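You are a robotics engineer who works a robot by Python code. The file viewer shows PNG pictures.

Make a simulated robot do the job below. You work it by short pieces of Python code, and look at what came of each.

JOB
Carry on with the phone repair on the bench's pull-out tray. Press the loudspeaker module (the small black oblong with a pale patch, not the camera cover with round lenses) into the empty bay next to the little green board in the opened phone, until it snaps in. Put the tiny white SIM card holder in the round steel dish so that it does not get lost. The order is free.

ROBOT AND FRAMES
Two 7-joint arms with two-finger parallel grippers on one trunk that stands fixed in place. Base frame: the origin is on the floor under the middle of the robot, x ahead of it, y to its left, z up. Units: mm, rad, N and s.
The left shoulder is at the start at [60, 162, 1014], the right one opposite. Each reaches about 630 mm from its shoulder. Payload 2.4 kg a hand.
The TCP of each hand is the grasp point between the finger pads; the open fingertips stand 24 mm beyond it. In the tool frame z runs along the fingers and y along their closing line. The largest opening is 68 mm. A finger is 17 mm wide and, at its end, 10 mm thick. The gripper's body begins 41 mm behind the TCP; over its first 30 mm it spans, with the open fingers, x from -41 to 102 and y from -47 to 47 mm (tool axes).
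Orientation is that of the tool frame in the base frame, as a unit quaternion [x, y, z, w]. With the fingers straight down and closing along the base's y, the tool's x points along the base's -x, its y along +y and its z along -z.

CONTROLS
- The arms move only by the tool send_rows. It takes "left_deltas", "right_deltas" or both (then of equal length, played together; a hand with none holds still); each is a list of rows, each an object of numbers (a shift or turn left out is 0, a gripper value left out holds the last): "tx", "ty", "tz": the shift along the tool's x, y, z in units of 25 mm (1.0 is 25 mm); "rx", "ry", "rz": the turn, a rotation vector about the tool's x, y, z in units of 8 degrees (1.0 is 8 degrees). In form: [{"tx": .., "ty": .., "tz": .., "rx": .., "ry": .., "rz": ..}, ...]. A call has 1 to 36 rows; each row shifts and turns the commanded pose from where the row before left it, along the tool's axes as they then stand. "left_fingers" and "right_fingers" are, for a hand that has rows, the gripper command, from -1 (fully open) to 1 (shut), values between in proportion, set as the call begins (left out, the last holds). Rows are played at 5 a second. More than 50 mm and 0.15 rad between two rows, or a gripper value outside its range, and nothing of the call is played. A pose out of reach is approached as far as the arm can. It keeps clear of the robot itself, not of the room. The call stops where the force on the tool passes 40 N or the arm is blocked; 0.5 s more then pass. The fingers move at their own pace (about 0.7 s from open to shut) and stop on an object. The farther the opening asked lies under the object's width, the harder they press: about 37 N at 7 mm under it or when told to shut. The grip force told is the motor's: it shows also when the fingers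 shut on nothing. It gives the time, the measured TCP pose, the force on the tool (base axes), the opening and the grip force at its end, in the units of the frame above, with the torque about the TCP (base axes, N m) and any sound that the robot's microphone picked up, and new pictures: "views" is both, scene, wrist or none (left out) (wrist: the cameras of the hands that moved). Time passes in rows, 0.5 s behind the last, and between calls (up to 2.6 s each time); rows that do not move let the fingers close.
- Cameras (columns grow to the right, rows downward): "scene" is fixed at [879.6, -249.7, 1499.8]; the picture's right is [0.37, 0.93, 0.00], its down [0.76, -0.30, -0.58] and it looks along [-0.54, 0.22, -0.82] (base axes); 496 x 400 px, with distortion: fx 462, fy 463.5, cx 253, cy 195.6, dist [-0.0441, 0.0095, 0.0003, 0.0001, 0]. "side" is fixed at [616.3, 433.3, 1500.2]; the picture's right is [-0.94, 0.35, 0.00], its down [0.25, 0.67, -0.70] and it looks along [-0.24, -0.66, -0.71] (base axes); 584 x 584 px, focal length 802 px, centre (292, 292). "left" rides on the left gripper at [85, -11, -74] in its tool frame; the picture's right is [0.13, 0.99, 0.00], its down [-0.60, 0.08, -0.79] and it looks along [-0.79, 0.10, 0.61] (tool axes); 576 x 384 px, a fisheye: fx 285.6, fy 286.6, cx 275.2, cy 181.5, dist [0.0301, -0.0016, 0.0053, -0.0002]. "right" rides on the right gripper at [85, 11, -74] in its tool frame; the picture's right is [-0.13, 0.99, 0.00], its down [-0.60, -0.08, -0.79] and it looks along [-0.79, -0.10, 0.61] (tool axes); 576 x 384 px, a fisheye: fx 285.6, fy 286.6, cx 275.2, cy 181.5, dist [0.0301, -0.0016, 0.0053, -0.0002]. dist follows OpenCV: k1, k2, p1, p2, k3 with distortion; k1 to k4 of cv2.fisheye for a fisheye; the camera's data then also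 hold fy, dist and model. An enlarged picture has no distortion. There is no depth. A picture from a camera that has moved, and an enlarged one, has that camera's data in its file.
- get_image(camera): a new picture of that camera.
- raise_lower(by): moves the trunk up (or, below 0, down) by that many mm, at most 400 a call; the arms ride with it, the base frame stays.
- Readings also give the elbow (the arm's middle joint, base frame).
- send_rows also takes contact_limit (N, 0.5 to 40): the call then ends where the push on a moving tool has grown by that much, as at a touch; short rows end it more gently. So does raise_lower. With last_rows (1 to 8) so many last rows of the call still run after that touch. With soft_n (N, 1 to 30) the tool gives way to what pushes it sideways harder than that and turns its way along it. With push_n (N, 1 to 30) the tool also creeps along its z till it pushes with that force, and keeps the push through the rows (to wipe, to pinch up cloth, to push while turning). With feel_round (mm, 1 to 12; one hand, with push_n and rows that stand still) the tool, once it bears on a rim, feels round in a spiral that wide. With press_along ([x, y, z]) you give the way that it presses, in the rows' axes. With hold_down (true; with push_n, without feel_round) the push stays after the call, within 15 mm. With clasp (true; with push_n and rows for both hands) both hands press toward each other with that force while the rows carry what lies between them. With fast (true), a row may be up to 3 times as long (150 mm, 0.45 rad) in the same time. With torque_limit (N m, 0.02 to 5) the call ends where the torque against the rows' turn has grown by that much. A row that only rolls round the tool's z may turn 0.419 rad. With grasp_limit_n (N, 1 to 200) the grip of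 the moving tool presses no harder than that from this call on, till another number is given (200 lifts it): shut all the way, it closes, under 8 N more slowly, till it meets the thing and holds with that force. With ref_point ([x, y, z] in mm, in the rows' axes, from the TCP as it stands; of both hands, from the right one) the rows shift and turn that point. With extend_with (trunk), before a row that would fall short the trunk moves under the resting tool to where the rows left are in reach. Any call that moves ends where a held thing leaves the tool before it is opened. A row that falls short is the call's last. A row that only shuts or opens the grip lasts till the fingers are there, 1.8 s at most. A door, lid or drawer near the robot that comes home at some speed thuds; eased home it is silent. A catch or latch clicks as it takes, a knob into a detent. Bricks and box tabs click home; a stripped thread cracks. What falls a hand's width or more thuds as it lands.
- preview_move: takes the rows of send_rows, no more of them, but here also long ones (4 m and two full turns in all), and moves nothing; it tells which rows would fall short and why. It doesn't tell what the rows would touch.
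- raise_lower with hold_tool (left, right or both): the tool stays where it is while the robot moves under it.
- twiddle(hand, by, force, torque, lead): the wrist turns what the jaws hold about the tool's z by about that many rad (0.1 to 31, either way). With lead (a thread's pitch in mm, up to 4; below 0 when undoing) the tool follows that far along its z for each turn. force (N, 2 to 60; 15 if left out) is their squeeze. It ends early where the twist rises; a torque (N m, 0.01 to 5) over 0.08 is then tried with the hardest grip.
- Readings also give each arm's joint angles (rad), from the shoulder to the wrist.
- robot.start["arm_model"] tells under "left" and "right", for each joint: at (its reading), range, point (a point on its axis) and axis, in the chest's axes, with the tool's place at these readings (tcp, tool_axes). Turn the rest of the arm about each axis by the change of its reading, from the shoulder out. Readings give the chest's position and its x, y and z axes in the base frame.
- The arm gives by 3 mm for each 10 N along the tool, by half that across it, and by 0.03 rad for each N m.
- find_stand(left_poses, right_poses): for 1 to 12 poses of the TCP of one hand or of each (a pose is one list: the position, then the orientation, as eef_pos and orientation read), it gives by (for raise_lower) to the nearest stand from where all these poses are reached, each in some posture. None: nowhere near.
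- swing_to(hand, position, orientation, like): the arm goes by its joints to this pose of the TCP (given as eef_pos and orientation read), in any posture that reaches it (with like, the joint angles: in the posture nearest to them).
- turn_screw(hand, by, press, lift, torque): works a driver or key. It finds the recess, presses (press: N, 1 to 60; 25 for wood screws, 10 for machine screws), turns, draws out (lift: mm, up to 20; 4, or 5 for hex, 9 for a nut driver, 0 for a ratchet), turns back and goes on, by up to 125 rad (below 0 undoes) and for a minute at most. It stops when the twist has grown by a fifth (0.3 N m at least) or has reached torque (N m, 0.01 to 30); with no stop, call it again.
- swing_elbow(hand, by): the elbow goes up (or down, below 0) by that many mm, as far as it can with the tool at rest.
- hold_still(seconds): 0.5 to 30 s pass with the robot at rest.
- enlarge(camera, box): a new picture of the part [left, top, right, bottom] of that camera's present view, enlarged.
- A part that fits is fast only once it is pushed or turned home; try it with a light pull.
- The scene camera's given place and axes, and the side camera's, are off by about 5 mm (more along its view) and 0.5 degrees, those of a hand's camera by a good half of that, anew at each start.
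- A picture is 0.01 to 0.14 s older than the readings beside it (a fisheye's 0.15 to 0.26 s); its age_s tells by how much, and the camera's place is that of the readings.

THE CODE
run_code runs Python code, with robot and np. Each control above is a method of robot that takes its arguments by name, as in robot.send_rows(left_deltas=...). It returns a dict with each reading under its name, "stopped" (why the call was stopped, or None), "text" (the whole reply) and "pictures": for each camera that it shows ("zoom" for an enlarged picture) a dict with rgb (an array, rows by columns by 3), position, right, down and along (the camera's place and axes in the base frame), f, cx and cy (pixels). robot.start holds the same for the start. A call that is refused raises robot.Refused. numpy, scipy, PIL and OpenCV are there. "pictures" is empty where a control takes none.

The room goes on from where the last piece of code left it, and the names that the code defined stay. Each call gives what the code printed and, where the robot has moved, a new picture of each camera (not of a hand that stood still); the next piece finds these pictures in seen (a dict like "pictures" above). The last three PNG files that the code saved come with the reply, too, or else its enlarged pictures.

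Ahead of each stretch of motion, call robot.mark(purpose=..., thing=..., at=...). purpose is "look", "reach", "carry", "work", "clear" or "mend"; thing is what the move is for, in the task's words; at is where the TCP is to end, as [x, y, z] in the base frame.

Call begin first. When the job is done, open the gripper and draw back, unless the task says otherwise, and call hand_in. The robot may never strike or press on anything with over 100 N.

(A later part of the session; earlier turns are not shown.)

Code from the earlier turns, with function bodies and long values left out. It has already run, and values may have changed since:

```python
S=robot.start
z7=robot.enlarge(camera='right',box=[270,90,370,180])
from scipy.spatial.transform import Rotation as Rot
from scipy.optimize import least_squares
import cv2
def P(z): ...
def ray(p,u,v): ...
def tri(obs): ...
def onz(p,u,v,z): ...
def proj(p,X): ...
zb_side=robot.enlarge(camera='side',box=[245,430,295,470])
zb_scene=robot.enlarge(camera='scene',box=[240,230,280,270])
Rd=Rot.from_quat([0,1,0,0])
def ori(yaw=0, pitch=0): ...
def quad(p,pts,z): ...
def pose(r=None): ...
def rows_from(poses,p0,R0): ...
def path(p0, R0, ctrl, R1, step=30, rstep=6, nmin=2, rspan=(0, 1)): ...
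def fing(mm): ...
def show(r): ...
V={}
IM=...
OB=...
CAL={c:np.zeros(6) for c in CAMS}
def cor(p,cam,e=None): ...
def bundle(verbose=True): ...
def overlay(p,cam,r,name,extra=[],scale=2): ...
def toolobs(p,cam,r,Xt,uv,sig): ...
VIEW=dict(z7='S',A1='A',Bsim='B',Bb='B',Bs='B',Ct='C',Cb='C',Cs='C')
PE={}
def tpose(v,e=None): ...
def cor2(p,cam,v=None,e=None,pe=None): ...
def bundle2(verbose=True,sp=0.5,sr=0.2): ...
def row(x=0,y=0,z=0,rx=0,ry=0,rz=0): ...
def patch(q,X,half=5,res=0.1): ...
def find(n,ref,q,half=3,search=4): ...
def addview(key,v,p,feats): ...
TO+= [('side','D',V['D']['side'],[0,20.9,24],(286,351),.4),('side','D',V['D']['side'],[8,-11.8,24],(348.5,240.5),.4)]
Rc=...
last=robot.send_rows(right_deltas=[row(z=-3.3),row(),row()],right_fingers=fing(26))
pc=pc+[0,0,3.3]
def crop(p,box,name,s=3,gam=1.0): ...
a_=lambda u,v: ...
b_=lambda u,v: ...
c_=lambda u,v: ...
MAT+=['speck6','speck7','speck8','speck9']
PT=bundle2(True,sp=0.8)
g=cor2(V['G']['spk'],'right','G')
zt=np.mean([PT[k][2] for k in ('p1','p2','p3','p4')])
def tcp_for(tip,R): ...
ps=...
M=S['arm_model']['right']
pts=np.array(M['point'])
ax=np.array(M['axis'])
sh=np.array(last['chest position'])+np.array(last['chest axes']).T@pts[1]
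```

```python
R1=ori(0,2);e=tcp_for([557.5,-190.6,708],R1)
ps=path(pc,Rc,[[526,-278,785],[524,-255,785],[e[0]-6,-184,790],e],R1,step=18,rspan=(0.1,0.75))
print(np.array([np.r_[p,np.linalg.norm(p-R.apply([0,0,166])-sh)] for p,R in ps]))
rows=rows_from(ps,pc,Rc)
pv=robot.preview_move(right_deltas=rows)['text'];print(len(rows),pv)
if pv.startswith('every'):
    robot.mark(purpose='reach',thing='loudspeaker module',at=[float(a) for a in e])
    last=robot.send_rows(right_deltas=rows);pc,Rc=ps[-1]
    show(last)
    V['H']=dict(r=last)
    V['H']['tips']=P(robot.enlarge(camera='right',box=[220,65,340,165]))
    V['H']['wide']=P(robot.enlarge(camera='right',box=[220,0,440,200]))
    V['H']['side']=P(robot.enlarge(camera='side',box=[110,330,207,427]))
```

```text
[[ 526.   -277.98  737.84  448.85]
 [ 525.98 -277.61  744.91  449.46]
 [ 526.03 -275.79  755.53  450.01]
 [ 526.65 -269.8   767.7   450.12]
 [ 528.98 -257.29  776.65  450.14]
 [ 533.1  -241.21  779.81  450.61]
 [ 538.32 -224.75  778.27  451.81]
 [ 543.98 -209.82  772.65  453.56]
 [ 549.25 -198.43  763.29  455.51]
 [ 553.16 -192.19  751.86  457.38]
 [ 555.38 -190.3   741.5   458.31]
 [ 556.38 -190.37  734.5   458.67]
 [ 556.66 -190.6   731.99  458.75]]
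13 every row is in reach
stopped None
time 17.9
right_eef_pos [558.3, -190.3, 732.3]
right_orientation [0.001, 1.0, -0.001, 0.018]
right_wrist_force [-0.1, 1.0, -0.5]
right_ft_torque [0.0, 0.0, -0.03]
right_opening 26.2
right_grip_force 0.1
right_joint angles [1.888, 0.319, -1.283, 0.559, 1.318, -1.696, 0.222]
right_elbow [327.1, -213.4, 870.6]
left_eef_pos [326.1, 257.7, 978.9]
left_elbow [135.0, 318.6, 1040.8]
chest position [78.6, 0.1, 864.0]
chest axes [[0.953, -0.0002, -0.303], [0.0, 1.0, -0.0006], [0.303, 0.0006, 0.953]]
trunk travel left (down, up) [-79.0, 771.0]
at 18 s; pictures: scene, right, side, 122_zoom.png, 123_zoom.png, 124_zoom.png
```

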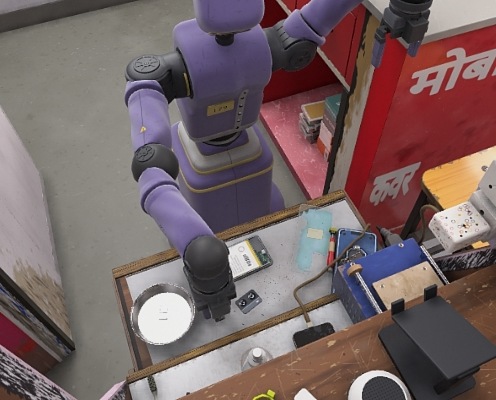

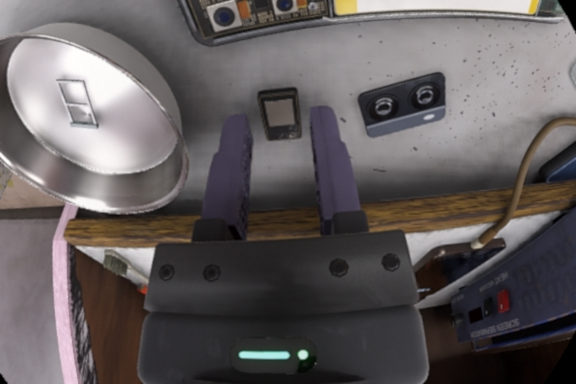

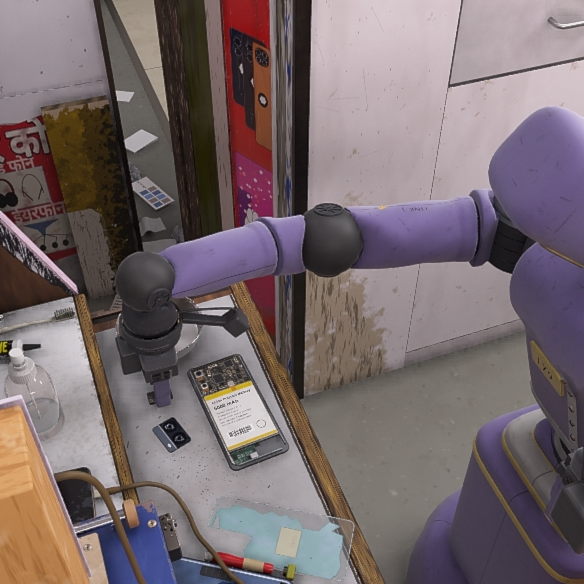

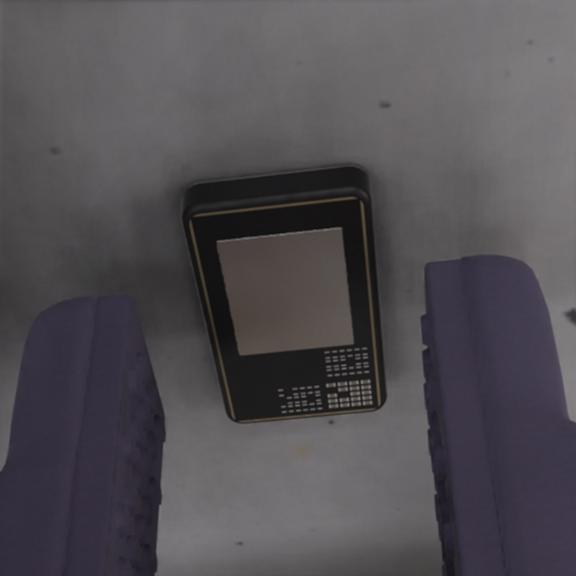

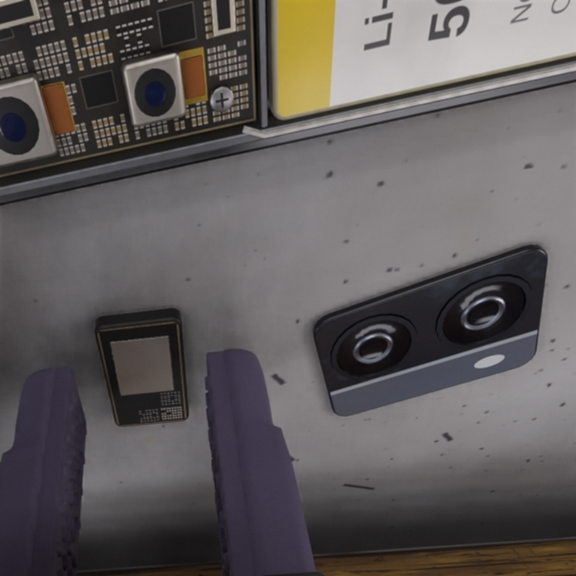

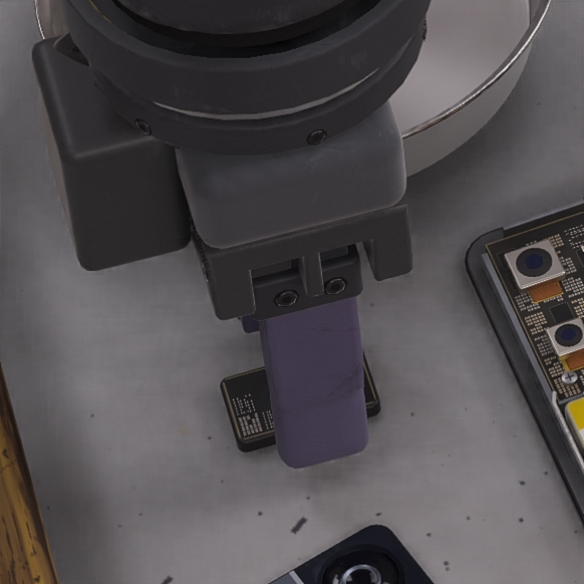

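```python
IM['Ht']=('right',V['H']['tips']);VIEW['Ht']='H';IM['Hw']=('right',V['H']['wide']);VIEW['Hw']='H'
for n,uv in dict(p1=(216.5,240.5),p2=(342,227.5),p3=(353.5,344),p4=(239,355)).items(): OB[n]['Ht']=uv
for n,uv in dict(lens2=(155,92),lens=(12,125.5),flash=(489,361),speck1=(278.5,379),speck3=(447.5,437)).items(): OB[n]['Hw']=uv
OB['speck10']=dict(Gs=(366,113),Ht=(385,104.5));OB['speck11']=dict(Gs=(8,257),Ht=(55,150));MAT+=['speck10','speck11']
TO+=[('side','H',V['H']['side'],[0,22.6,24],(328,461.5),.4)]
PT=bundle2(False,sp=0.8)
t,R=tpose('H');zt=np.mean([PT[k][2] for k in ('p1','p2','p3','p4')])
print('tcp',t,'tip',t+R.apply([0,0,24]),'top',zt,'mat',PT['speck10'][2],'D tip',tpose('D')[0][2]-24,CAL['right'])
g=cor2(V['H']['tips'],'right','H')
X=quad(g,[(189.5,215),(360.5,196.5),(377.5,406),(232,420)],zt)
print('centre in tool',R.inv().apply(X.mean(0)-t), 'yaw/pitch/roll',(R*Rd.inv()).as_euler('zyx',degrees=True))
```

```text
A [-0.54 -0.72 -0.42 -0.16 -0.24  0.05] [0.46 0.48 0.55 0.13 0.12 0.11]
B [-0.01 -0.48 -1.36  0.02  0.21 -0.03] [0.35 0.36 0.39 0.13 0.13 0.09]
C [ 0.39  0.74  2.01 -0.05  0.11 -0.04] [0.35 0.34 0.39 0.14 0.13 0.09]
D [ 0.23  1.03 -0.31  0.03  0.1  -0.03] [0.35 0.35 0.39 0.16 0.16 0.11]
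G [ 1.17 -0.58  0.35 -0.03 -0.08 -0.08] [0.46 0.4  0.52 0.16 0.17 0.12]
H [-0.83 -0.19 -0.15  0.06 -0.05 -0.04] [0.42 0.4  0.41 0.15 0.18 0.11]
S [-0.29  0.48  0.06  0.11 -0.01  0.02] [0.61 0.64 0.71 0.14 0.13 0.1 ]
cost 187.89858370660863 241
tcp [ 557.47 -190.49  732.15] tip [ 558.35 -190.51  708.16] top 703.9054260658348 mat 699.7967224634975 D tip 700.6928419802497 [-3.29 -0.43 -0.14 -0.14  0.    0.17]
 c [ 559.08 -190.62  703.91] len [15.88 27.55 16.04 27.64] ang [ 89.52  -0.25 -90.15 179.42]
centre in tool [-0.57 -0.09 28.28] yaw/pitch/roll [-0.16 -2.11 -0.06]
at 18 s; pictures: none, as the robot has not moved
```

```python
e=pc+[0.4,-0.1,-5.7]
robot.mark(purpose='reach',thing='loudspeaker module',at=[float(a) for a in e])
ps=path(pc,Rc,[e],Rc,step=3)
last=robot.send_rows(right_deltas=rows_from(ps,pc,Rc));pc,Rc=ps[-1]
print(last['right_eef_pos'],last['right_wrist_force'])
V['I']=dict(r=last)
V['I']['tips']=P(robot.enlarge(camera='right',box=[220,65,340,165]))
V['I']['wide']=P(robot.enlarge(camera='right',box=[220,0,440,200]))
V['I']['side']=P(robot.enlarge(camera='side',box=[110,330,207,427]))
def locate(v,items):
    # pose of the hand from known landmarks
    obs=[]
    for p,feats in items:
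        q=cor2(p,'right',v)
        for n,ref,hf in feats:
            uv,s=find(n,ref,q,hf,search=3)
            if s>0.75: obs.append((p,n,uv))
    def res(e): return np.concatenate([proj(cor2(p,'right',v,None,e),PT[n])-uv for p,n,uv in obs]+[e/[.8,.8,.8,.2,.2,.2]])
    s=least_squares(res,np.zeros(6));PE[v]=s.x
    print(v,s.x,[(n,round(float(np.linalg.norm(s.fun[2*i:2*i+2])),1)) for i,(p,n,uv) in enumerate(obs)])
    t,R=tpose(v);print('tcp',t,'tip',t+R.apply([0,0,24]),(R*Rd.inv()).as_euler('zyx',degrees=True))
locate('I',[(V['I']['tips'],[(n,'Ht',1.2) for n in ('p1','p2','p3','p4','speck10','speck11')]),(V['I']['wide'],[('lens2','Hw',4),('flash','Hw',4),('speck1','Hw',2),('speck3','Hw',2)])])
```

```text
[559.8, -191.2, 726.5] [-0.4, -1.2, -0.2]
I [-0.21 -0.15 -0.87  0.08  0.   -0.06] [('p1', 0.4), ('p2', 0.2), ('p3', 0.3), ('p4', 0.1), ('speck10', 0.2), ('speck11', 0.5), ('lens2', 0.3), ('flash', 0.2), ('speck1', 0.0), ('speck3', 0.3)]
tcp [ 559.59 -191.35  725.63] tip [ 560.45 -191.37  701.65] [-0.29 -2.06 -0.04]
at 19 s; pictures: scene, right, side, 127_zoom.png, 128_zoom.png, 129_zoom.png
```

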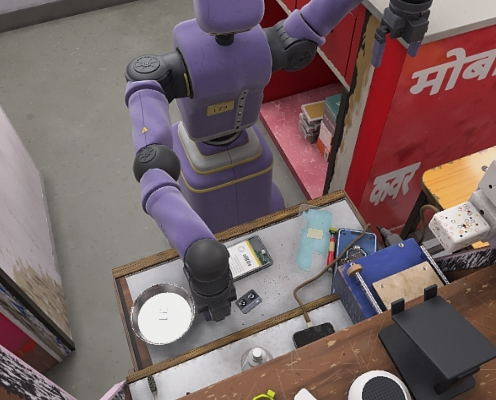

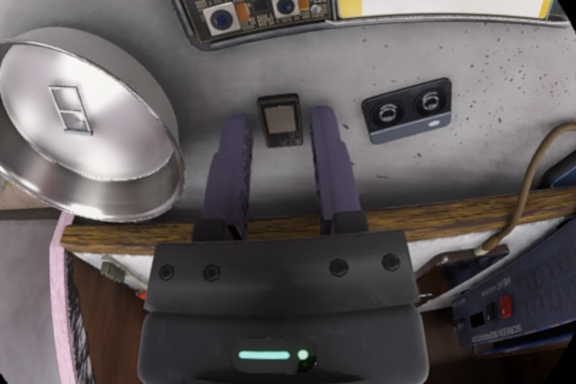

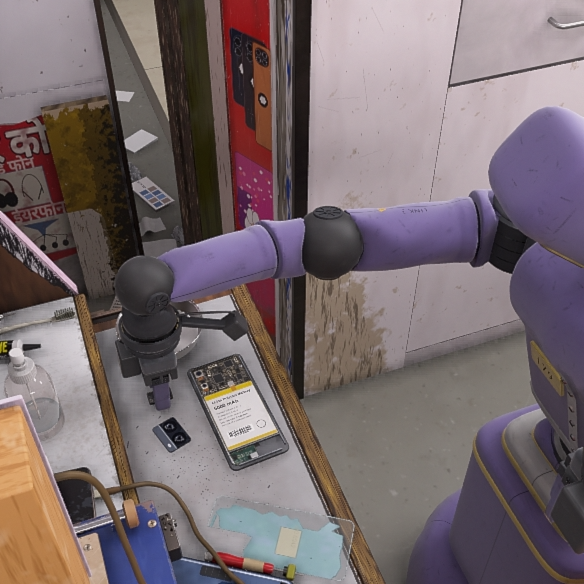

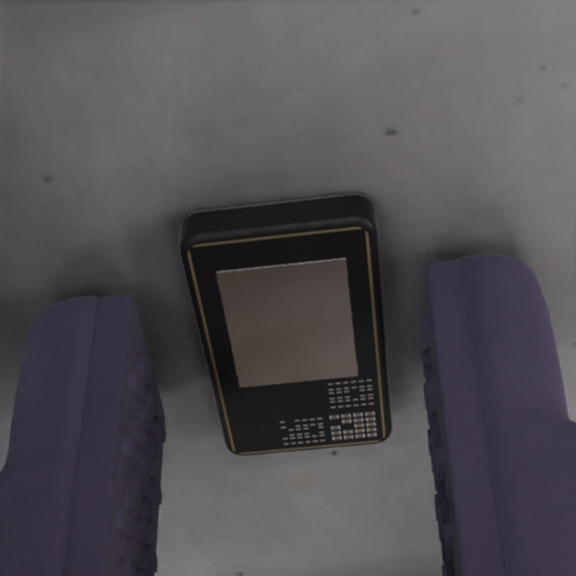

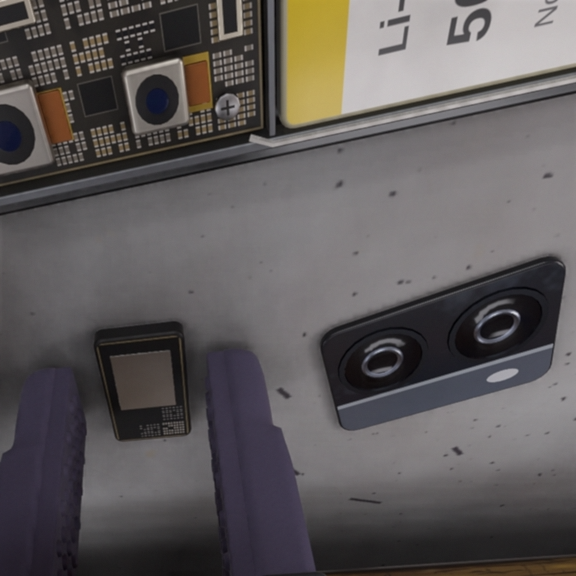

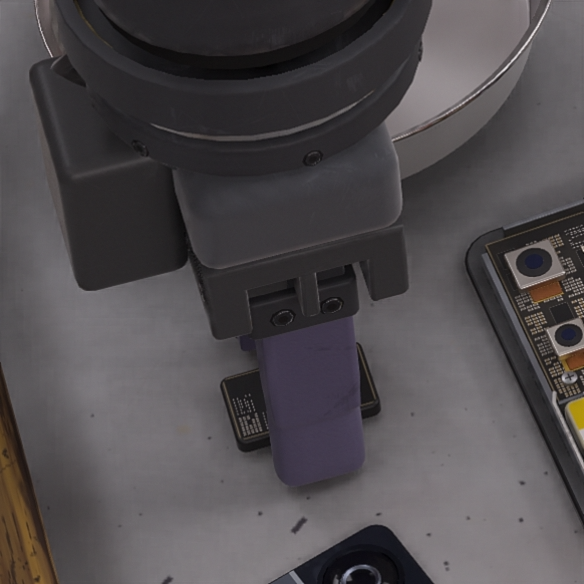

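```python
e=pc+[-0.8,0.5,1.1]
robot.mark(purpose='reach',thing='loudspeaker module',at=[558.5,-190.7,726.8])
last=robot.send_rows(right_deltas=rows_from([(e,Rc)],pc,Rc)+[row()]*4,right_fingers=1,grasp_limit_n=10);pc=e
show(last)
V['J']=dict(r=last)
V['J']['tips']=P(robot.enlarge(camera='right',box=[220,65,340,165]))
V['J']['wide']=P(robot.enlarge(camera='right',box=[220,0,440,200]))
V['J']['side']=P(robot.enlarge(camera='side',box=[110,330,207,427]))
locate('J',[(V['J']['tips'],[(n,'Ht',1.2) for n in ('speck10','speck11')]),(V['J']['wide'],[('lens2','Hw',4),('flash','Hw',4),('speck1','Hw',2),('speck3','Hw',2)])])
g=cor2(V['J']['tips'],'right','J');t,R=tpose('J')
for n in ('p1','p2','p3','p4'):
    uv,s=find(n,'Ht',g,1.2,3);print(n,np.array(uv),s,onz(g,*uv,PT[n][2])-PT[n])
```

```text
stopped None
time 20.1
right_eef_pos [558.7, -190.8, 726.8]
right_orientation [0.001, 1.0, 0.0, 0.017]
right_wrist_force [0.6, 0.0, 1.3]
right_ft_torque [0.01, -0.01, 0.01]
right_opening 17.4
right_grip_force 10.1
right_joint angles [1.878, 0.314, -1.281, 0.541, 1.314, -1.686, 0.211]
right_elbow [329.2, -211.3, 868.1]
left_eef_pos [326.1, 257.7, 978.9]
left_elbow [135.0, 318.6, 1040.8]
chest position [78.6, 0.1, 864.0]
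chest axes [[0.953, -0.0002, -0.303], [0.0, 1.0, -0.0006], [0.303, 0.0006, 0.953]]
trunk travel left (down, up) [-79.0, 771.0]
J [-0.88  1.18 -0.14  0.17  0.01  0.12] [('speck10', 0.3), ('speck11', 0.3), ('lens2', 0.4), ('flash', 0.4), ('speck1', 0.2), ('speck3', 0.5)]
tcp [ 557.82 -189.62  726.66] tip [ 558.64 -189.55  702.67] [ 0.   -1.94  0.17]
p1 [208.43 266.79] 0.9726320505142212 [-0.69 -0.8   0.  ]
p2 [338.04 254.17] 0.9691017866134644 [-0.59 -0.8   0.  ]
p3 [349.22 372.73] 0.9809203147888184 [-0.59 -0.9   0.  ]
p4 [232.79 383.04] 0.9923020005226135 [-0.59 -0.8   0.  ]
at 20 s; pictures: scene, right, side, 132_zoom.png, 133_zoom.png, 134_zoom.png
```

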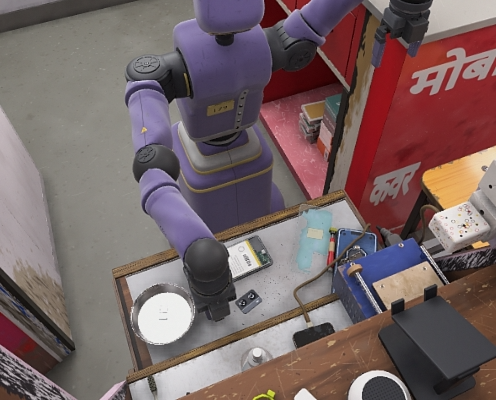

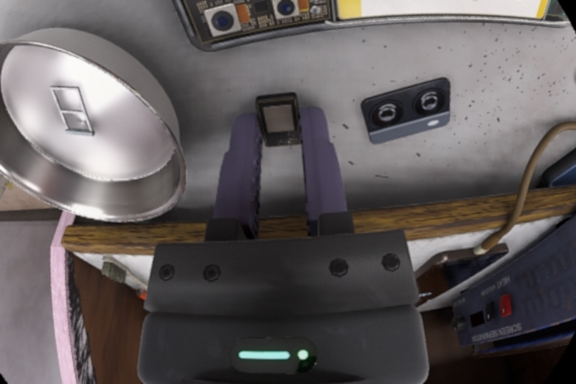

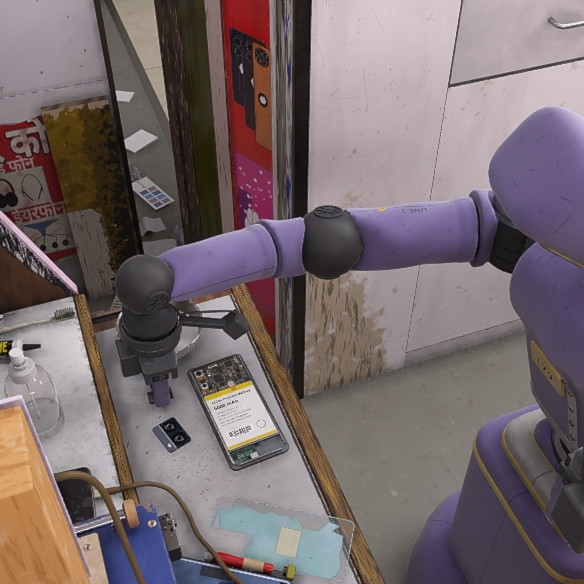

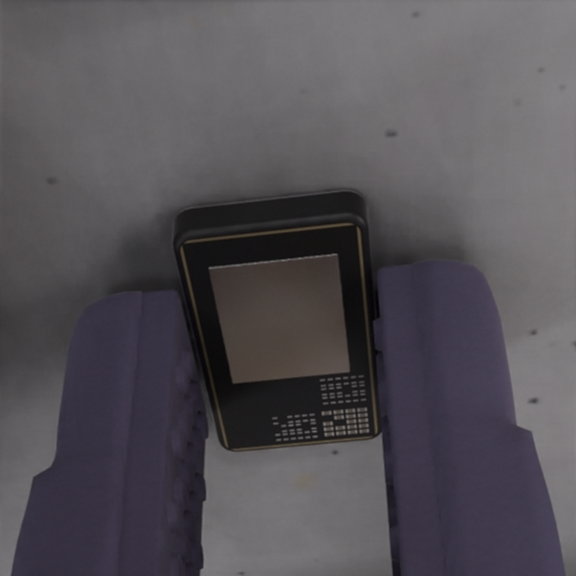

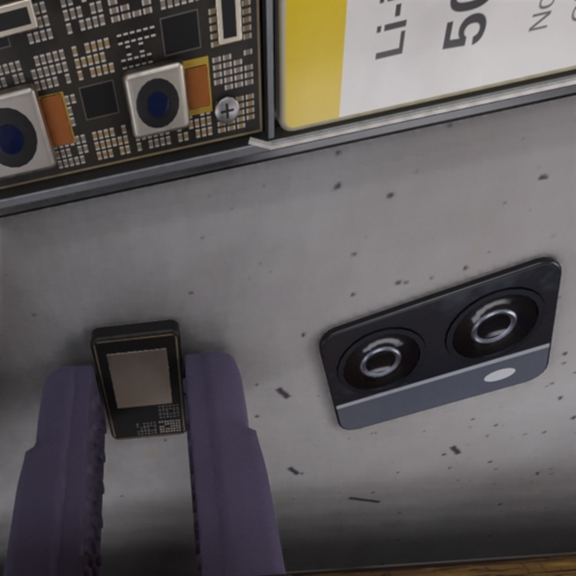

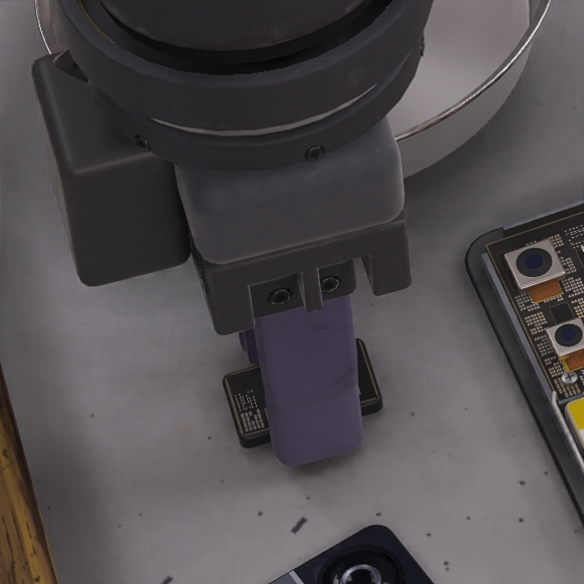

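```python
def camT(p): return np.array(p['position']),Rot.from_matrix(np.array([p['right'],p['down'],p['along']]).T)
V['S']['tips']=P(z7);V['A']['tips']=V['A']['z1']
for v in V:
    t,R=pose(V[v]['r']);c,C=camT(V[v]['tips']);print(v,R.inv().apply(c-t),np.degrees((R.inv()*C).as_rotvec()))
```

```text
A [ 83.69  11.52 -72.5 ] [-38.87 -44.36  89.88]
B [ 83.29  12.05 -73.6 ] [-39.08 -44.33  89.86]
C [ 84.54  11.49 -73.96] [-38.81 -44.16  89.86]
S [ 83.83   9.82 -75.25] [-38.89 -44.32  89.88]
D [ 84.24  11.15 -73.56] [-38.82 -44.39  89.97]
E [ 83.99  10.47 -74.5 ] [-38.73 -44.42  89.88]
F [ 85.35  11.16 -73.62] [-38.87 -44.26  89.85]
G [ 85.75  12.57 -72.85] [-38.84 -44.26  89.73]
H [ 83.73  11.29 -73.48] [-38.92 -44.25  89.77]
I [ 84.63  11.81 -74.32] [-38.89 -44.21  89.67]
J [ 83.45  10.63 -74.08] [-38.68 -44.43  89.95]
at 20 s; pictures: none, as the robot has not moved
```

```python
mt=np.mean([pose(V[v]['r'])[1].inv().apply(camT(V[v]['tips'])[0]-pose(V[v]['r'])[0]) for v in V],0)
mR=Rot.concatenate([pose(V[v]['r'])[1].inv()*camT(V[v]['tips'])[1] for v in V]).mean()
def fixview(v):
    if 'raw' in V[v]: return
    V[v]['raw']=V[v]['r'];c,C=camT(V[v]['tips']);R=C*mR.inv()
    r=dict(V[v]['r']);r['right_eef_pos']=list(c-R.apply(mt));r['right_orientation']=list(R.as_quat());V[v]['r']=r
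for v in V: fixview(v)
for v in ('I','J'):
    addview(v+'w',v,V[v]['wide'],[('lens2','Hw',4),('flash','Hw',4),('speck1','Hw',2),('speck3','Hw',2)])
addview('It','I',V['I']['tips'],[(n,'Ht',1.2) for n in ('p1','p2','p3','p4','speck10','speck11')])
addview('Jt','J',V['J']['tips'],[(n,'Ht',1.2) for n in ('speck10','speck11')])
PT=bundle2(False,sp=0.8)
print(CAL['right'])
for v in PE:
    t,R=tpose(v);print(v,t,t-V[v]['raw']['right_eef_pos'],t+R.apply([0,0,24]))
g=cor2(V['J']['tips'],'right','J');t,R=tpose('J');zt=np.mean([PT[k][2] for k in ('p1','p2','p3','p4')])
X=quad(g,[(181,244),(357,223),(373,434),(225,448.5)],zt)
spk_tool=R.inv().apply(X.mean(0)-t);print('speaker top centre in tool',spk_tool,'top',zt,'mat',PT['speck10'][2])
for n in ('swEnd','bwEnd','bwEnd2','ribEnd','flex','usb','circle'): print(n,PT[n])
```

```text
lens2 [156.66  99.3 ] 1.0
flash [502.57 375.29] 1.0
speck1 [283.62 392.99] 1.0
speck3 [457.29 450.87] 1.0
lens2 [157.14 102.58] 1.0
flash [499.91 374.38] 1.0
speck1 [283.2  392.73] 0.99
speck3 [455.43 450.07] 1.0
p1 [216.03 271.3 ] 0.98
p2 [346.31 258.05] 0.99
p3 [357.55 376.51] 1.0
p4 [239.46 386.71] 1.0
speck10 [391.05 131.66] 0.98
speck11 [ 48.58 177.98] 0.96
speck10 [391.47 133.11] 0.98
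speck11 [ 51.29 179.79] 0.96
A [-0.59 -0.6   0.22 -0.19 -0.11  0.04] [0.45 0.47 0.54 0.13 0.12 0.1 ]
B [-0.31 -0.27 -1.26 -0.11  0.09 -0.06] [0.33 0.34 0.37 0.13 0.13 0.08]
C [ 0.63  0.59  1.85 -0.01  0.06 -0.01] [0.32 0.31 0.35 0.13 0.13 0.08]
D [ 0.49  0.86 -0.46  0.08  0.04  0.03] [0.33 0.32 0.35 0.15 0.16 0.11]
G [ 1.23 -0.67  0.57 -0.02 -0.06 -0.1 ] [0.42 0.36 0.49 0.16 0.16 0.12]
H [-0.63 -0.47  0.08  0.02 -0.04 -0.05] [0.35 0.33 0.35 0.14 0.17 0.1 ]
I [-0.01 -0.43 -0.61  0.01  0.   -0.07] [0.35 0.33 0.35 0.14 0.17 0.11]
J [-0.63  0.92  0.03  0.13 -0.03  0.1 ] [0.35 0.33 0.37 0.15 0.18 0.11]
S [-0.17  0.41 -0.21  0.04  0.03 -0.  ] [0.6  0.64 0.71 0.14 0.13 0.1 ]
cost 148.6855831715171 273
[-2.65 -0.55  0.03 -0.26  0.05  0.16]
A [ 447.09 -263.19  944.28] [-0.01 -0.69 -1.02] [ 447.09 -263.32  920.28]
B [ 446.64 -262.61  795.55] [ 1.14  0.09 -1.25] [ 446.62 -262.68  771.55]
C [ 449.88 -263.48  729.33] [0.38 1.12 1.83] [ 449.81 -263.29  705.33]
S [ 266.06 -265.75  946.49] [ 0.26 -1.05  1.29] [ 266.01 -265.77  922.49]
D [ 446.62 -263.53  724.33] [ 0.32  0.57 -0.67] [ 446.6  -263.35  700.33]
G [ 527.07 -277.49  733.78] [ 0.27  1.21 -0.42] [ 527.09 -277.46  709.78]
H [ 558.21 -190.57  732.11] [-0.09 -0.27 -0.19] [ 559.1  -190.59  708.12]
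I [ 559.38 -190.8   726.38] [-0.42  0.4  -0.12] [ 560.24 -190.85  702.39]
J [ 558.74 -190.91  727.09] [ 0.04 -0.11  0.29] [ 559.55 -190.9   703.11]
 c [ 559.05 -191.08  704.2 ] len [15.88 27.49 15.89 27.42] ang [ 90.33  -0.78 -89.93 179.19]
speaker top centre in tool [ 0.46 -0.18 22.88] top 704.2043388596142 mat 700.1031599879173
swEnd [440.27 -68.99 706.49]
bwEnd [445.44 -64.14 706.56]
bwEnd2 [498.94 -60.37 706.76]
ribEnd [441.72 -84.08 706.36]
flex [467.45 -78.55 703.08]
usb [478.7  -66.26 706.55]
circle [ 457.33 -104.02  707.51]
at 20 s; pictures: none, as the robot has not moved
```

```python
def bayframe():
    d=(PT['bwEnd2']-PT['bwEnd'])[:2];a=np.arctan2(d[1],d[0]);u=np.array([np.cos(a),np.sin(a),0]);n=np.array([-np.sin(a),np.cos(a),0])
    c=u*(PT['swEnd']@u+16.3)+n*(PT['ribEnd']@n+PT['bwEnd']@n)/2;c[2]=PT['flex'][2]
    return c,u,n,np.degrees(a)
bc,bu,bn,ba=bayframe();print(bc,ba)
R1=ori(ba+0.1,2);e=np.array([bc[0],bc[1],714.6])-R1.apply(spk_tool)
pc=np.array([558.6,-190.6,727.2])
ps=path(pc,Rc,[[553,-190.6,765],[e[0],e[1],775],e],R1,step=18,rspan=(0.1,0.8))
print(np.array([np.r_[p,np.linalg.norm(p-R.apply([0,0,166])-sh)] for p,R in ps]))
rows=rows_from(ps,pc,Rc)
pv=robot.preview_move(right_deltas=rows)['text'];print(len(rows),pv)
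if pv.startswith('every'):
    robot.mark(purpose='carry',thing='loudspeaker module',at=[float(a) for a in e])
    last=robot.send_rows(right_deltas=rows);pc,Rc=ps[-1]
    show(last)
    V['K']=dict(r=last)
    V['K']['tips']=P(robot.enlarge(camera='right',box=[205,55,355,185]))
    V['K']['side']=P(robot.enlarge(camera='side',box=[225,400,315,490]))
    V['K']['scene']=P(robot.enlarge(camera='scene',box=[220,215,300,280]))
    fixview('K')
```

```text
[456.91 -73.17 703.08] 4.036550690487386
[[ 558.16 -190.46  729.4   460.04]
 [ 555.97 -188.79  735.07  458.21]
 [ 550.97 -183.87  741.86  453.61]
 [ 543.5  -175.8   748.04  446.55]
 [ 534.26 -165.39  753.11  437.8 ]
 [ 523.81 -153.35  756.97  428.05]
 [ 512.68 -140.31  759.59  417.9 ]
 [ 501.31 -126.86  760.92  407.83]
 [ 490.17 -113.57  760.92  398.25]
 [ 479.71 -101.02  759.48  389.53]
 [ 470.45  -89.85  756.47  381.96]
 [ 463.01  -80.84  751.75  375.84]
 [ 458.27  -75.09  745.49  371.68]
 [ 456.68  -73.16  739.73  369.88]
 [ 456.56  -73.01  737.49  369.54]]
15 every row is in reach
stopped None
time 23.9
right_eef_pos [454.4, -72.7, 738.3]
right_orientation [-0.036, 0.999, 0.002, 0.021]
right_wrist_force [-0.3, 0.8, -1.2]
right_ft_torque [-0.01, 0.04, 0.03]
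right_opening 17.4
right_grip_force 9.4
right_joint angles [1.805, 0.476, -1.285, 1.562, 1.468, -1.798, 0.986]
right_elbow [314.6, -251.3, 855.0]
left_eef_pos [326.1, 258.0, 978.8]
left_elbow [135.0, 318.6, 1040.8]
chest position [78.3, 0.4, 864.0]
chest axes [[0.9531, -0.0003, -0.3027], [0.0, 1.0, -0.0009], [0.3027, 0.0008, 0.9531]]
trunk travel left (down, up) [-79.0, 771.0]
at 24 s; pictures: scene, right, side, 138_zoom.png, 139_zoom.png, 140_zoom.png
```

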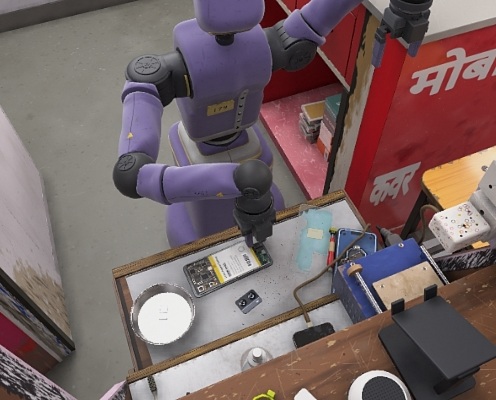

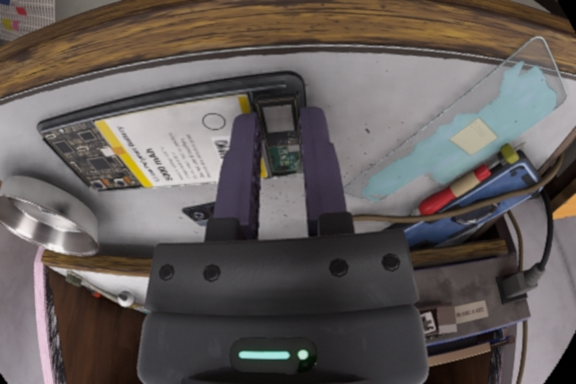

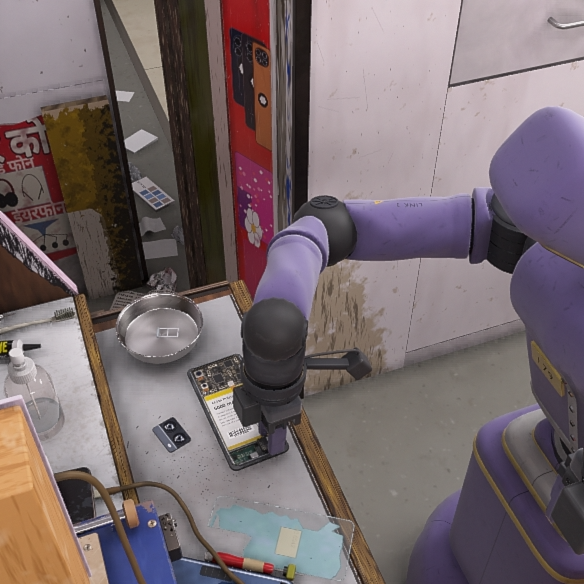

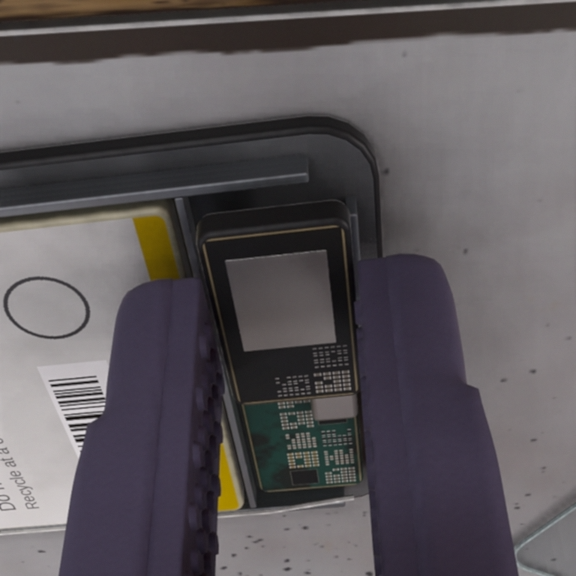

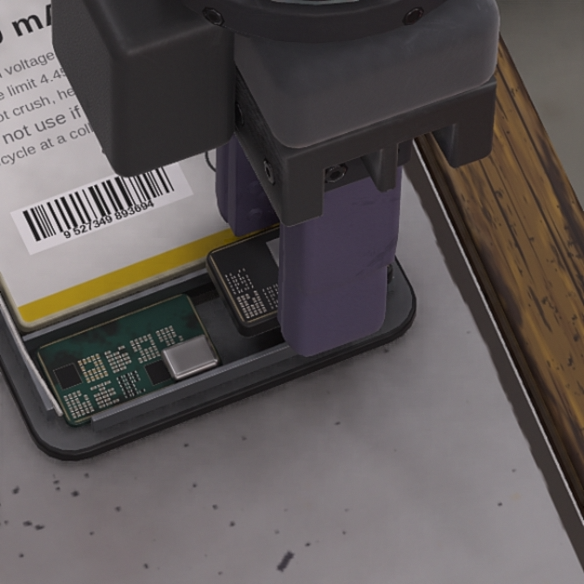

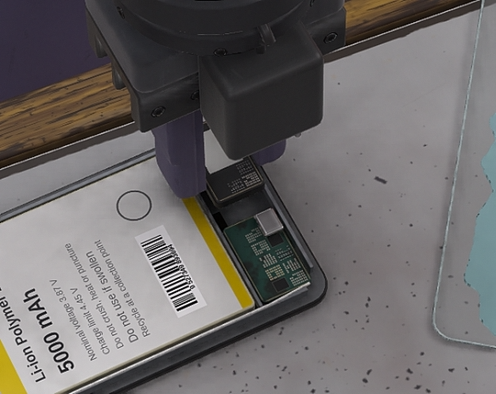

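```python
V['K']['near']=P(robot.enlarge(camera='right',box=[240,70,320,150]))
V['K']['side2']=P(robot.enlarge(camera='side',box=[245,430,295,470]))
V['K']['scene2']=P(robot.enlarge(camera='scene',box=[240,230,280,270]))
for k,n in (('near','a'),('side2','b'),('scene2','c')):
    p=V['K'][k];crop(p,[0,0,p['rgb'].shape[1],p['rgb'].shape[0]],n+'.png',s=2,gam=0.7)
```

```text
at 24 s; pictures: a.png, b.png, c.png
```

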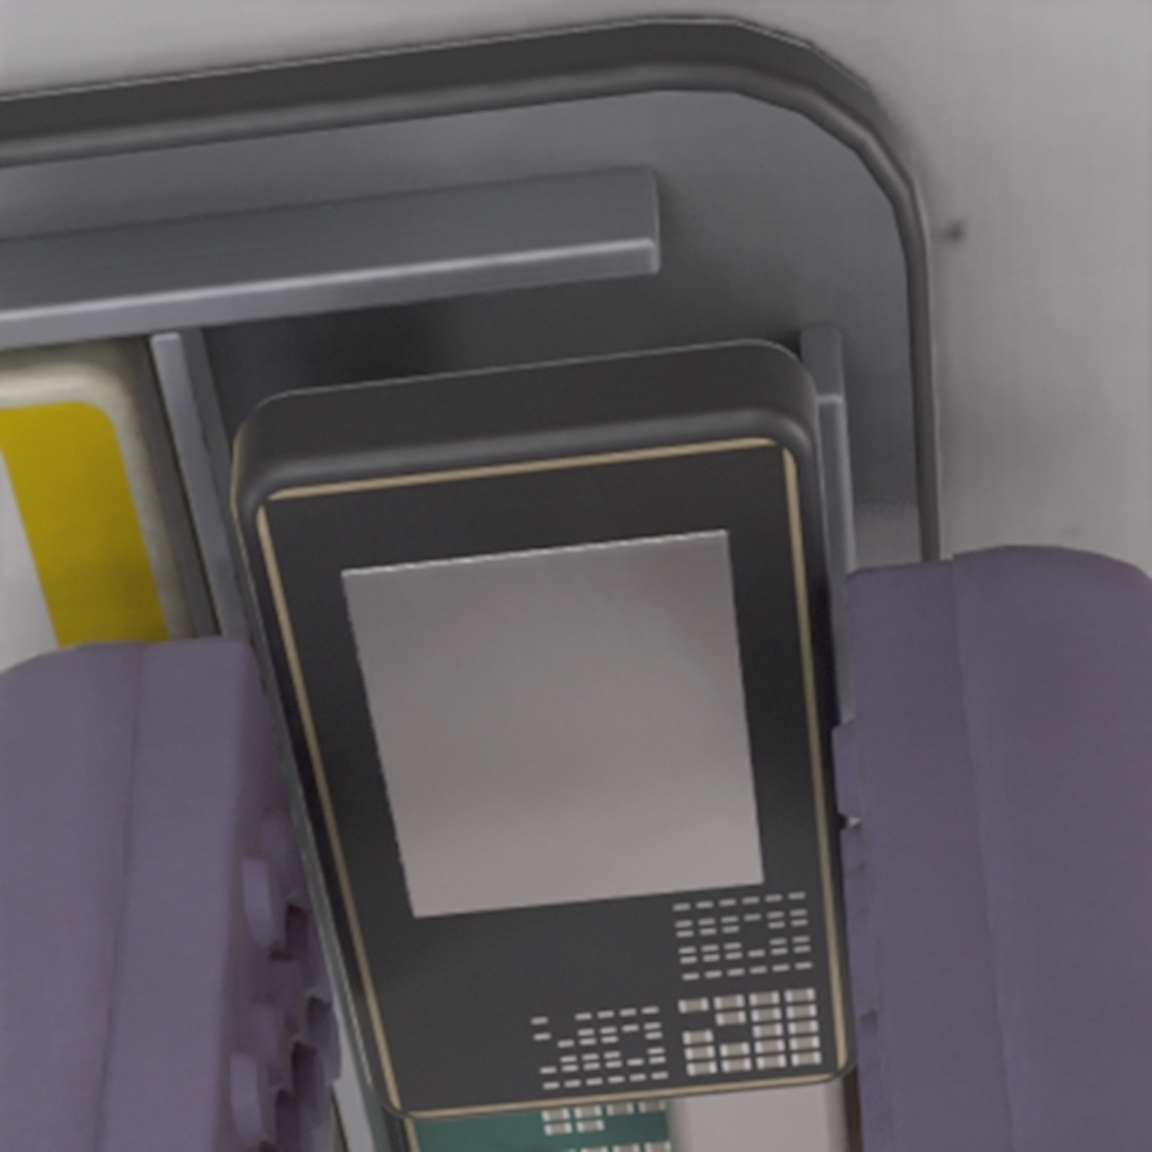

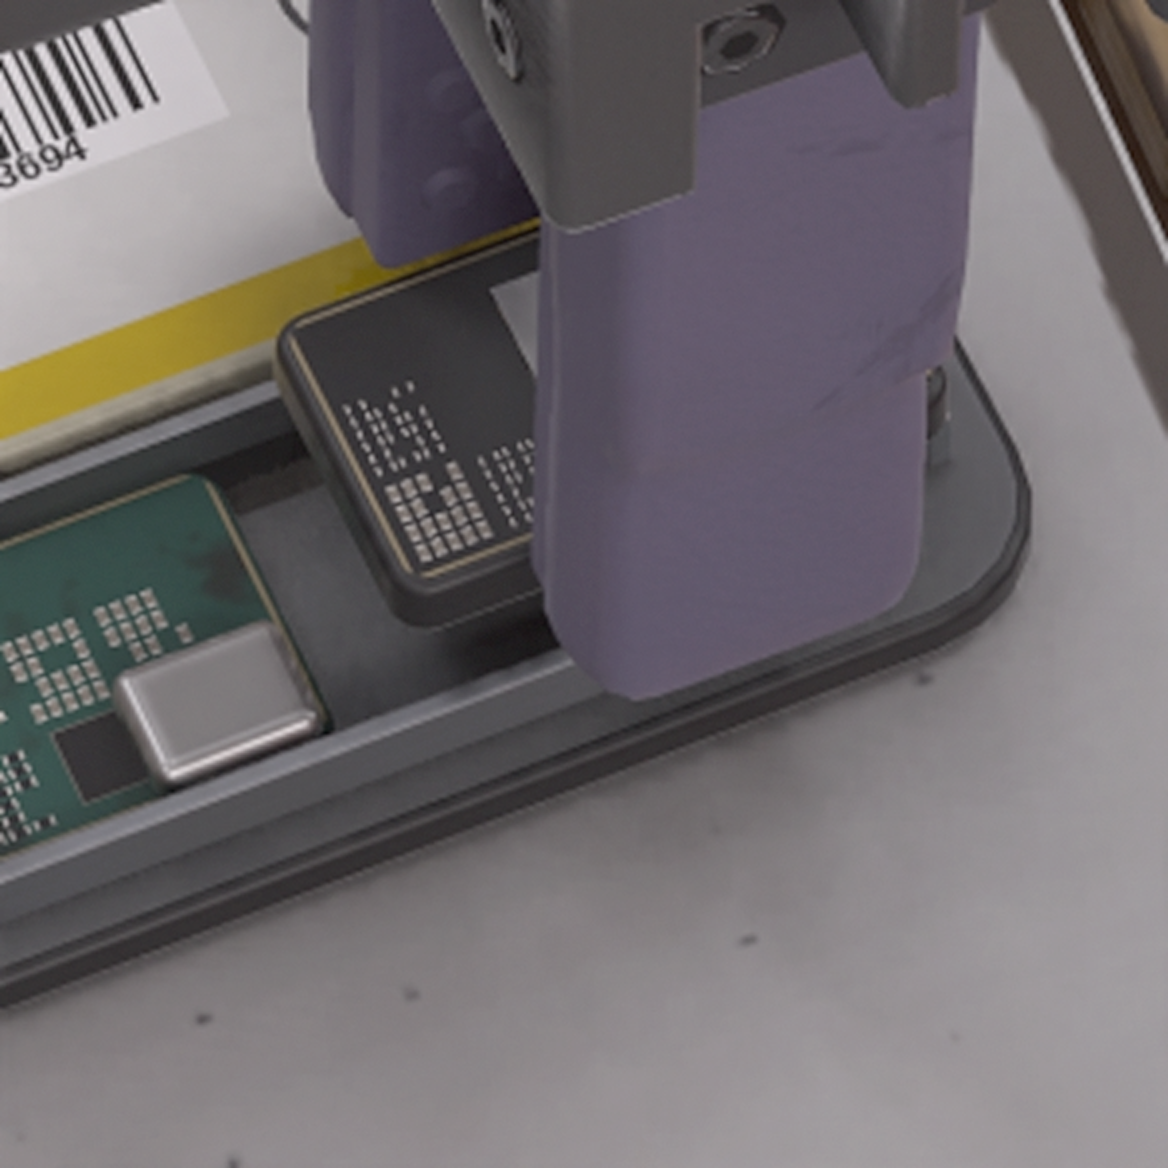

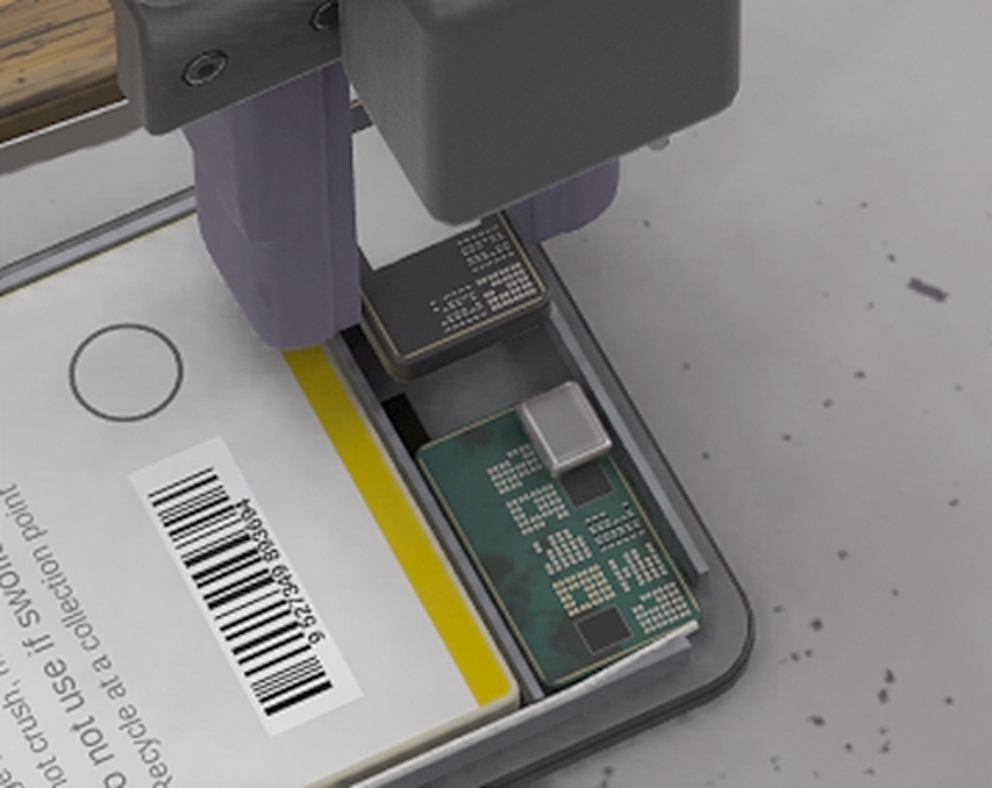

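```python
h_=lambda u,v:((u+.5)/2-.5,(v+.5)/2-.5)
IM['Kn']=('right',V['K']['near']);VIEW['Kn']='K';IM['Kt']=('right',V['K']['tips']);VIEW['Kt']='K'
OB['swEnd']['Kn']=h_(658,272);OB['bwEnd']['Kn']=h_(810,400);OB['ribEnd']['Kn']=h_(180,334);OB['speck6']['Kn']=h_(954,231)
OB['circle']['Kt']=(47,307);OB['gchip']['Kt']=(304.5,477);OB['speck7']['Kt']=(465,251);OB['speck8']['Kt']=(436,400)
del OB['speck8']['Kt']
PT=bundle2(False,sp=0.8)
for n in ('swEnd','bwEnd','bwEnd2','ribEnd','flex','usb','circle','gchip','speck6','speck7'): print(n,PT[n],{i:round(float(np.linalg.norm(proj(cor2(IM[i][1],IM[i][0],VIEW.get(i)),PT[n])-uv)),1) for i,uv in OB[n].items()})
bc,bu,bn,ba=bayframe();BF=np.array([bu,bn,[0,0,1]])
g=cor2(V['J']['tips'],'right','J');t,R=tpose('J');zt=np.mean([PT[k][2] for k in ('p1','p2','p3','p4')])
X=quad(g,[(181,244),(357,223),(373,434),(225,448.5)],zt);spk_q=R.inv().apply(X-t);spk_tool=spk_q.mean(0)
t,R=tpose('K');print('tcp',t,(R*Rd.inv()).as_euler('zyx',degrees=True),'bay',bc,ba)
print('by hand model',BF@(t+R.apply(spk_tool)-bc));print((BF@(t+R.apply(spk_q)-bc).T).T)
kn=cor2(V['K']['near'],'right','K');ks=cor(V['K']['side2'],'side');kc=cor(V['K']['scene2'],'scene')
for n,o in dict(farL=[(kn,*h_(396,1115)),(ks,*h_(289,326)),(kc,*h_(398,363))],farR=[(kn,*h_(843,1073)),(ks,*h_(420,579)),(kc,*h_(547,297))],p4=[(kn,*h_(414,917)),(ks,*h_(491,289)),(kc,*h_(374,271))]).items():
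    X,e=tri(o);print(n,BF@(X-bc),e,BF@(tri(o[1:])[0]-bc))
print('green board edge',[BF@(onz(ks,*h_(*uv),704.1)-bc) for uv in ((222,495),(325,705))])
```

```text
A [-0.52 -0.63  0.16 -0.18 -0.1   0.04] [0.44 0.47 0.53 0.12 0.12 0.1 ]
B [-0.31 -0.33 -1.28 -0.11  0.09 -0.06] [0.32 0.33 0.37 0.13 0.13 0.08]
C [ 0.6   0.5   1.85 -0.01  0.05 -0.01] [0.31 0.3  0.34 0.13 0.13 0.08]
D [ 0.46  0.78 -0.46  0.08  0.04  0.03] [0.32 0.3  0.34 0.15 0.16 0.11]
G [ 1.18 -0.72  0.56 -0.01 -0.06 -0.09] [0.41 0.35 0.48 0.16 0.16 0.11]
H [-0.73 -0.54  0.04  0.02 -0.03 -0.05] [0.33 0.31 0.33 0.14 0.17 0.1 ]
I [-0.11 -0.5  -0.65  0.02  0.   -0.07] [0.33 0.31 0.34 0.14 0.17 0.11]
J [-0.72  0.85 -0.01  0.13 -0.03  0.1 ] [0.34 0.31 0.36 0.15 0.18 0.11]
K [ 0.27  0.58  0.22 -0.03 -0.03 -0.01] [0.44 0.41 0.42 0.18 0.18 0.14]
S [-0.14  0.39 -0.22  0.04  0.03 -0.  ] [0.6  0.64 0.71 0.14 0.13 0.1 ]
cost 153.41814163919148 287
swEnd [440.2  -69.12 706.62] {'zbs': 0.6, 'zbc': 1.1, 'zbl': 0.3, 'Kn': 0.3}
bwEnd [445.35 -64.36 706.6 ] {'zbs': 0.5, 'zbc': 0.5, 'zbl': 0.0, 'Kn': 0.3}
bwEnd2 [498.8  -60.54 706.75] {'z9': 0.7, 'zbc': 0.3, 'zbl': 0.6}
ribEnd [441.67 -84.22 706.48] {'zbs': 0.3, 'zbc': 0.4, 'Kn': 0.1}
flex [467.34 -78.74 703.07] {'zbs': 0.3, 'zbc': 0.5, 'zbl': 0.5}
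usb [478.57 -66.44 706.54] {'zbs': 0.5, 'zbc': 1.1, 'zbl': 0.3}
circle [ 457.17 -104.24  707.35] {'z9': 0.7, 'zbc': 0.6, 'zbl': 0.4, 'Kt': 0.7}
gchip [499.77 -71.18 704.55] {'z9': 0.4, 'zbc': 0.2, 'zbl': 0.5, 'Kt': 0.3}
speck6 [444.11 -59.31 700.06] {'zbs': 0.7, 'zbc': 0.7, 'zbl': 0.6, 'Kn': 0.5}
speck7 [457.31 -48.2  700.09] {'zbs': 0.2, 'zbc': 0.0, 'zbl': 0.3, 'Kt': 0.1}
 c [ 558.94 -191.14  704.18] len [15.87 27.47 15.89 27.4 ] ang [ 90.37  -0.75 -89.88 179.21]
tcp [453.96 -72.52 738.01] [ 4.23 -2.22  0.23] bay [456.85 -73.33 703.07] 4.081688119304749
by hand model [-2.41  0.87 12.07]
[[-16.03  -6.95  12.  ]
 [-16.22   8.92  12.01]
 [ 11.25   8.71  12.15]
 [ 11.37  -7.18  12.14]]
farL [12.5  -7.76 11.45] [0.6, 0.39, 0.31] [12.52 -8.1  11.51]
farR [12.38  8.54 11.57] [0.51, 0.39, 0.3] [12.44  8.26 11.64]
p4 [ 2.45 -5.47 11.74] [0.5, 0.37, 0.17] [ 2.57 -5.71 11.99]
green board edge [array([16.83, -6.99,  1.03]), array([16.88,  6.41,  1.03])]
at 24 s; pictures: none, as the robot has not moved
```

```python
n2=P(robot.enlarge(camera='right',box=[240,70,320,150]))
s2=P(robot.enlarge(camera='side',box=[245,430,295,470]))
c2=P(robot.enlarge(camera='scene',box=[240,230,280,270]))
def shift(a,b,box):
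    ga=cv2.cvtColor(np.ascontiguousarray(a['rgb']),cv2.COLOR_RGB2GRAY);gb=cv2.cvtColor(np.ascontiguousarray(b['rgb']),cv2.COLOR_RGB2GRAY)
    T=ga[box[1]:box[3],box[0]:box[2]];m=cv2.matchTemplate(gb,T,cv2.TM_CCOEFF_NORMED);j,i=np.unravel_index(m.argmax(),m.shape);return i-box[0],j-box[1],round(float(m.max()),2)
print(shift(V['K']['near'],n2,[280,5,500,150]),shift(V['K']['side2'],s2,[140,150,260,300]),shift(V['K']['scene2'],c2,[190,115,280,185]))
print('phone vs start',shift(P(zb_side),s2,[5,240,160,420]),shift(P(zb_scene),c2,[220,200,350,340]),'mat',shift(P(zb_side),s2,[80,450,400,530]),shift(P(zb_scene),c2,[400,120,490,220]))
print(n2['position'],V['K']['near']['position'],V['K']['tips']['position'])
for a in (P(zb_side),V['K']['side2'],s2,P(zb_scene),V['K']['scene2'],c2): print(a['position'],a['f'],a['cx'],a['cy'])
```

```text
(np.int64(0), np.int64(0), 1.0) (np.int64(0), np.int64(0), 1.0) (np.int64(0), np.int64(0), 1.0)
phone vs start (np.int64(0), np.int64(0), 0.91) (np.int64(0), np.int64(0), 0.95) mat (np.int64(-77), np.int64(29), 0.96) (np.int64(0), np.int64(0), 0.82)
[366.1 -68.4 808.3] [366.1 -68.4 808.3] [366.1 -68.4 808.3]
[ 616.3  433.3 1500.2] 9370.4 549.0 -1553.4
[ 616.3  433.3 1500.2] 9370.4 549.0 -1553.4
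[ 616.3  433.3 1500.2] 9370.4 549.0 -1553.4
[ 879.6 -249.7 1499.8] 4556.6 178.7 -338.5
[ 879.6 -249.7 1499.8] 4556.6 178.7 -338.5
[ 879.6 -249.7 1499.8] 4556.6 178.7 -338.5
at 24 s; pictures: 145_zoom.png, 146_zoom.png, 147_zoom.png
```

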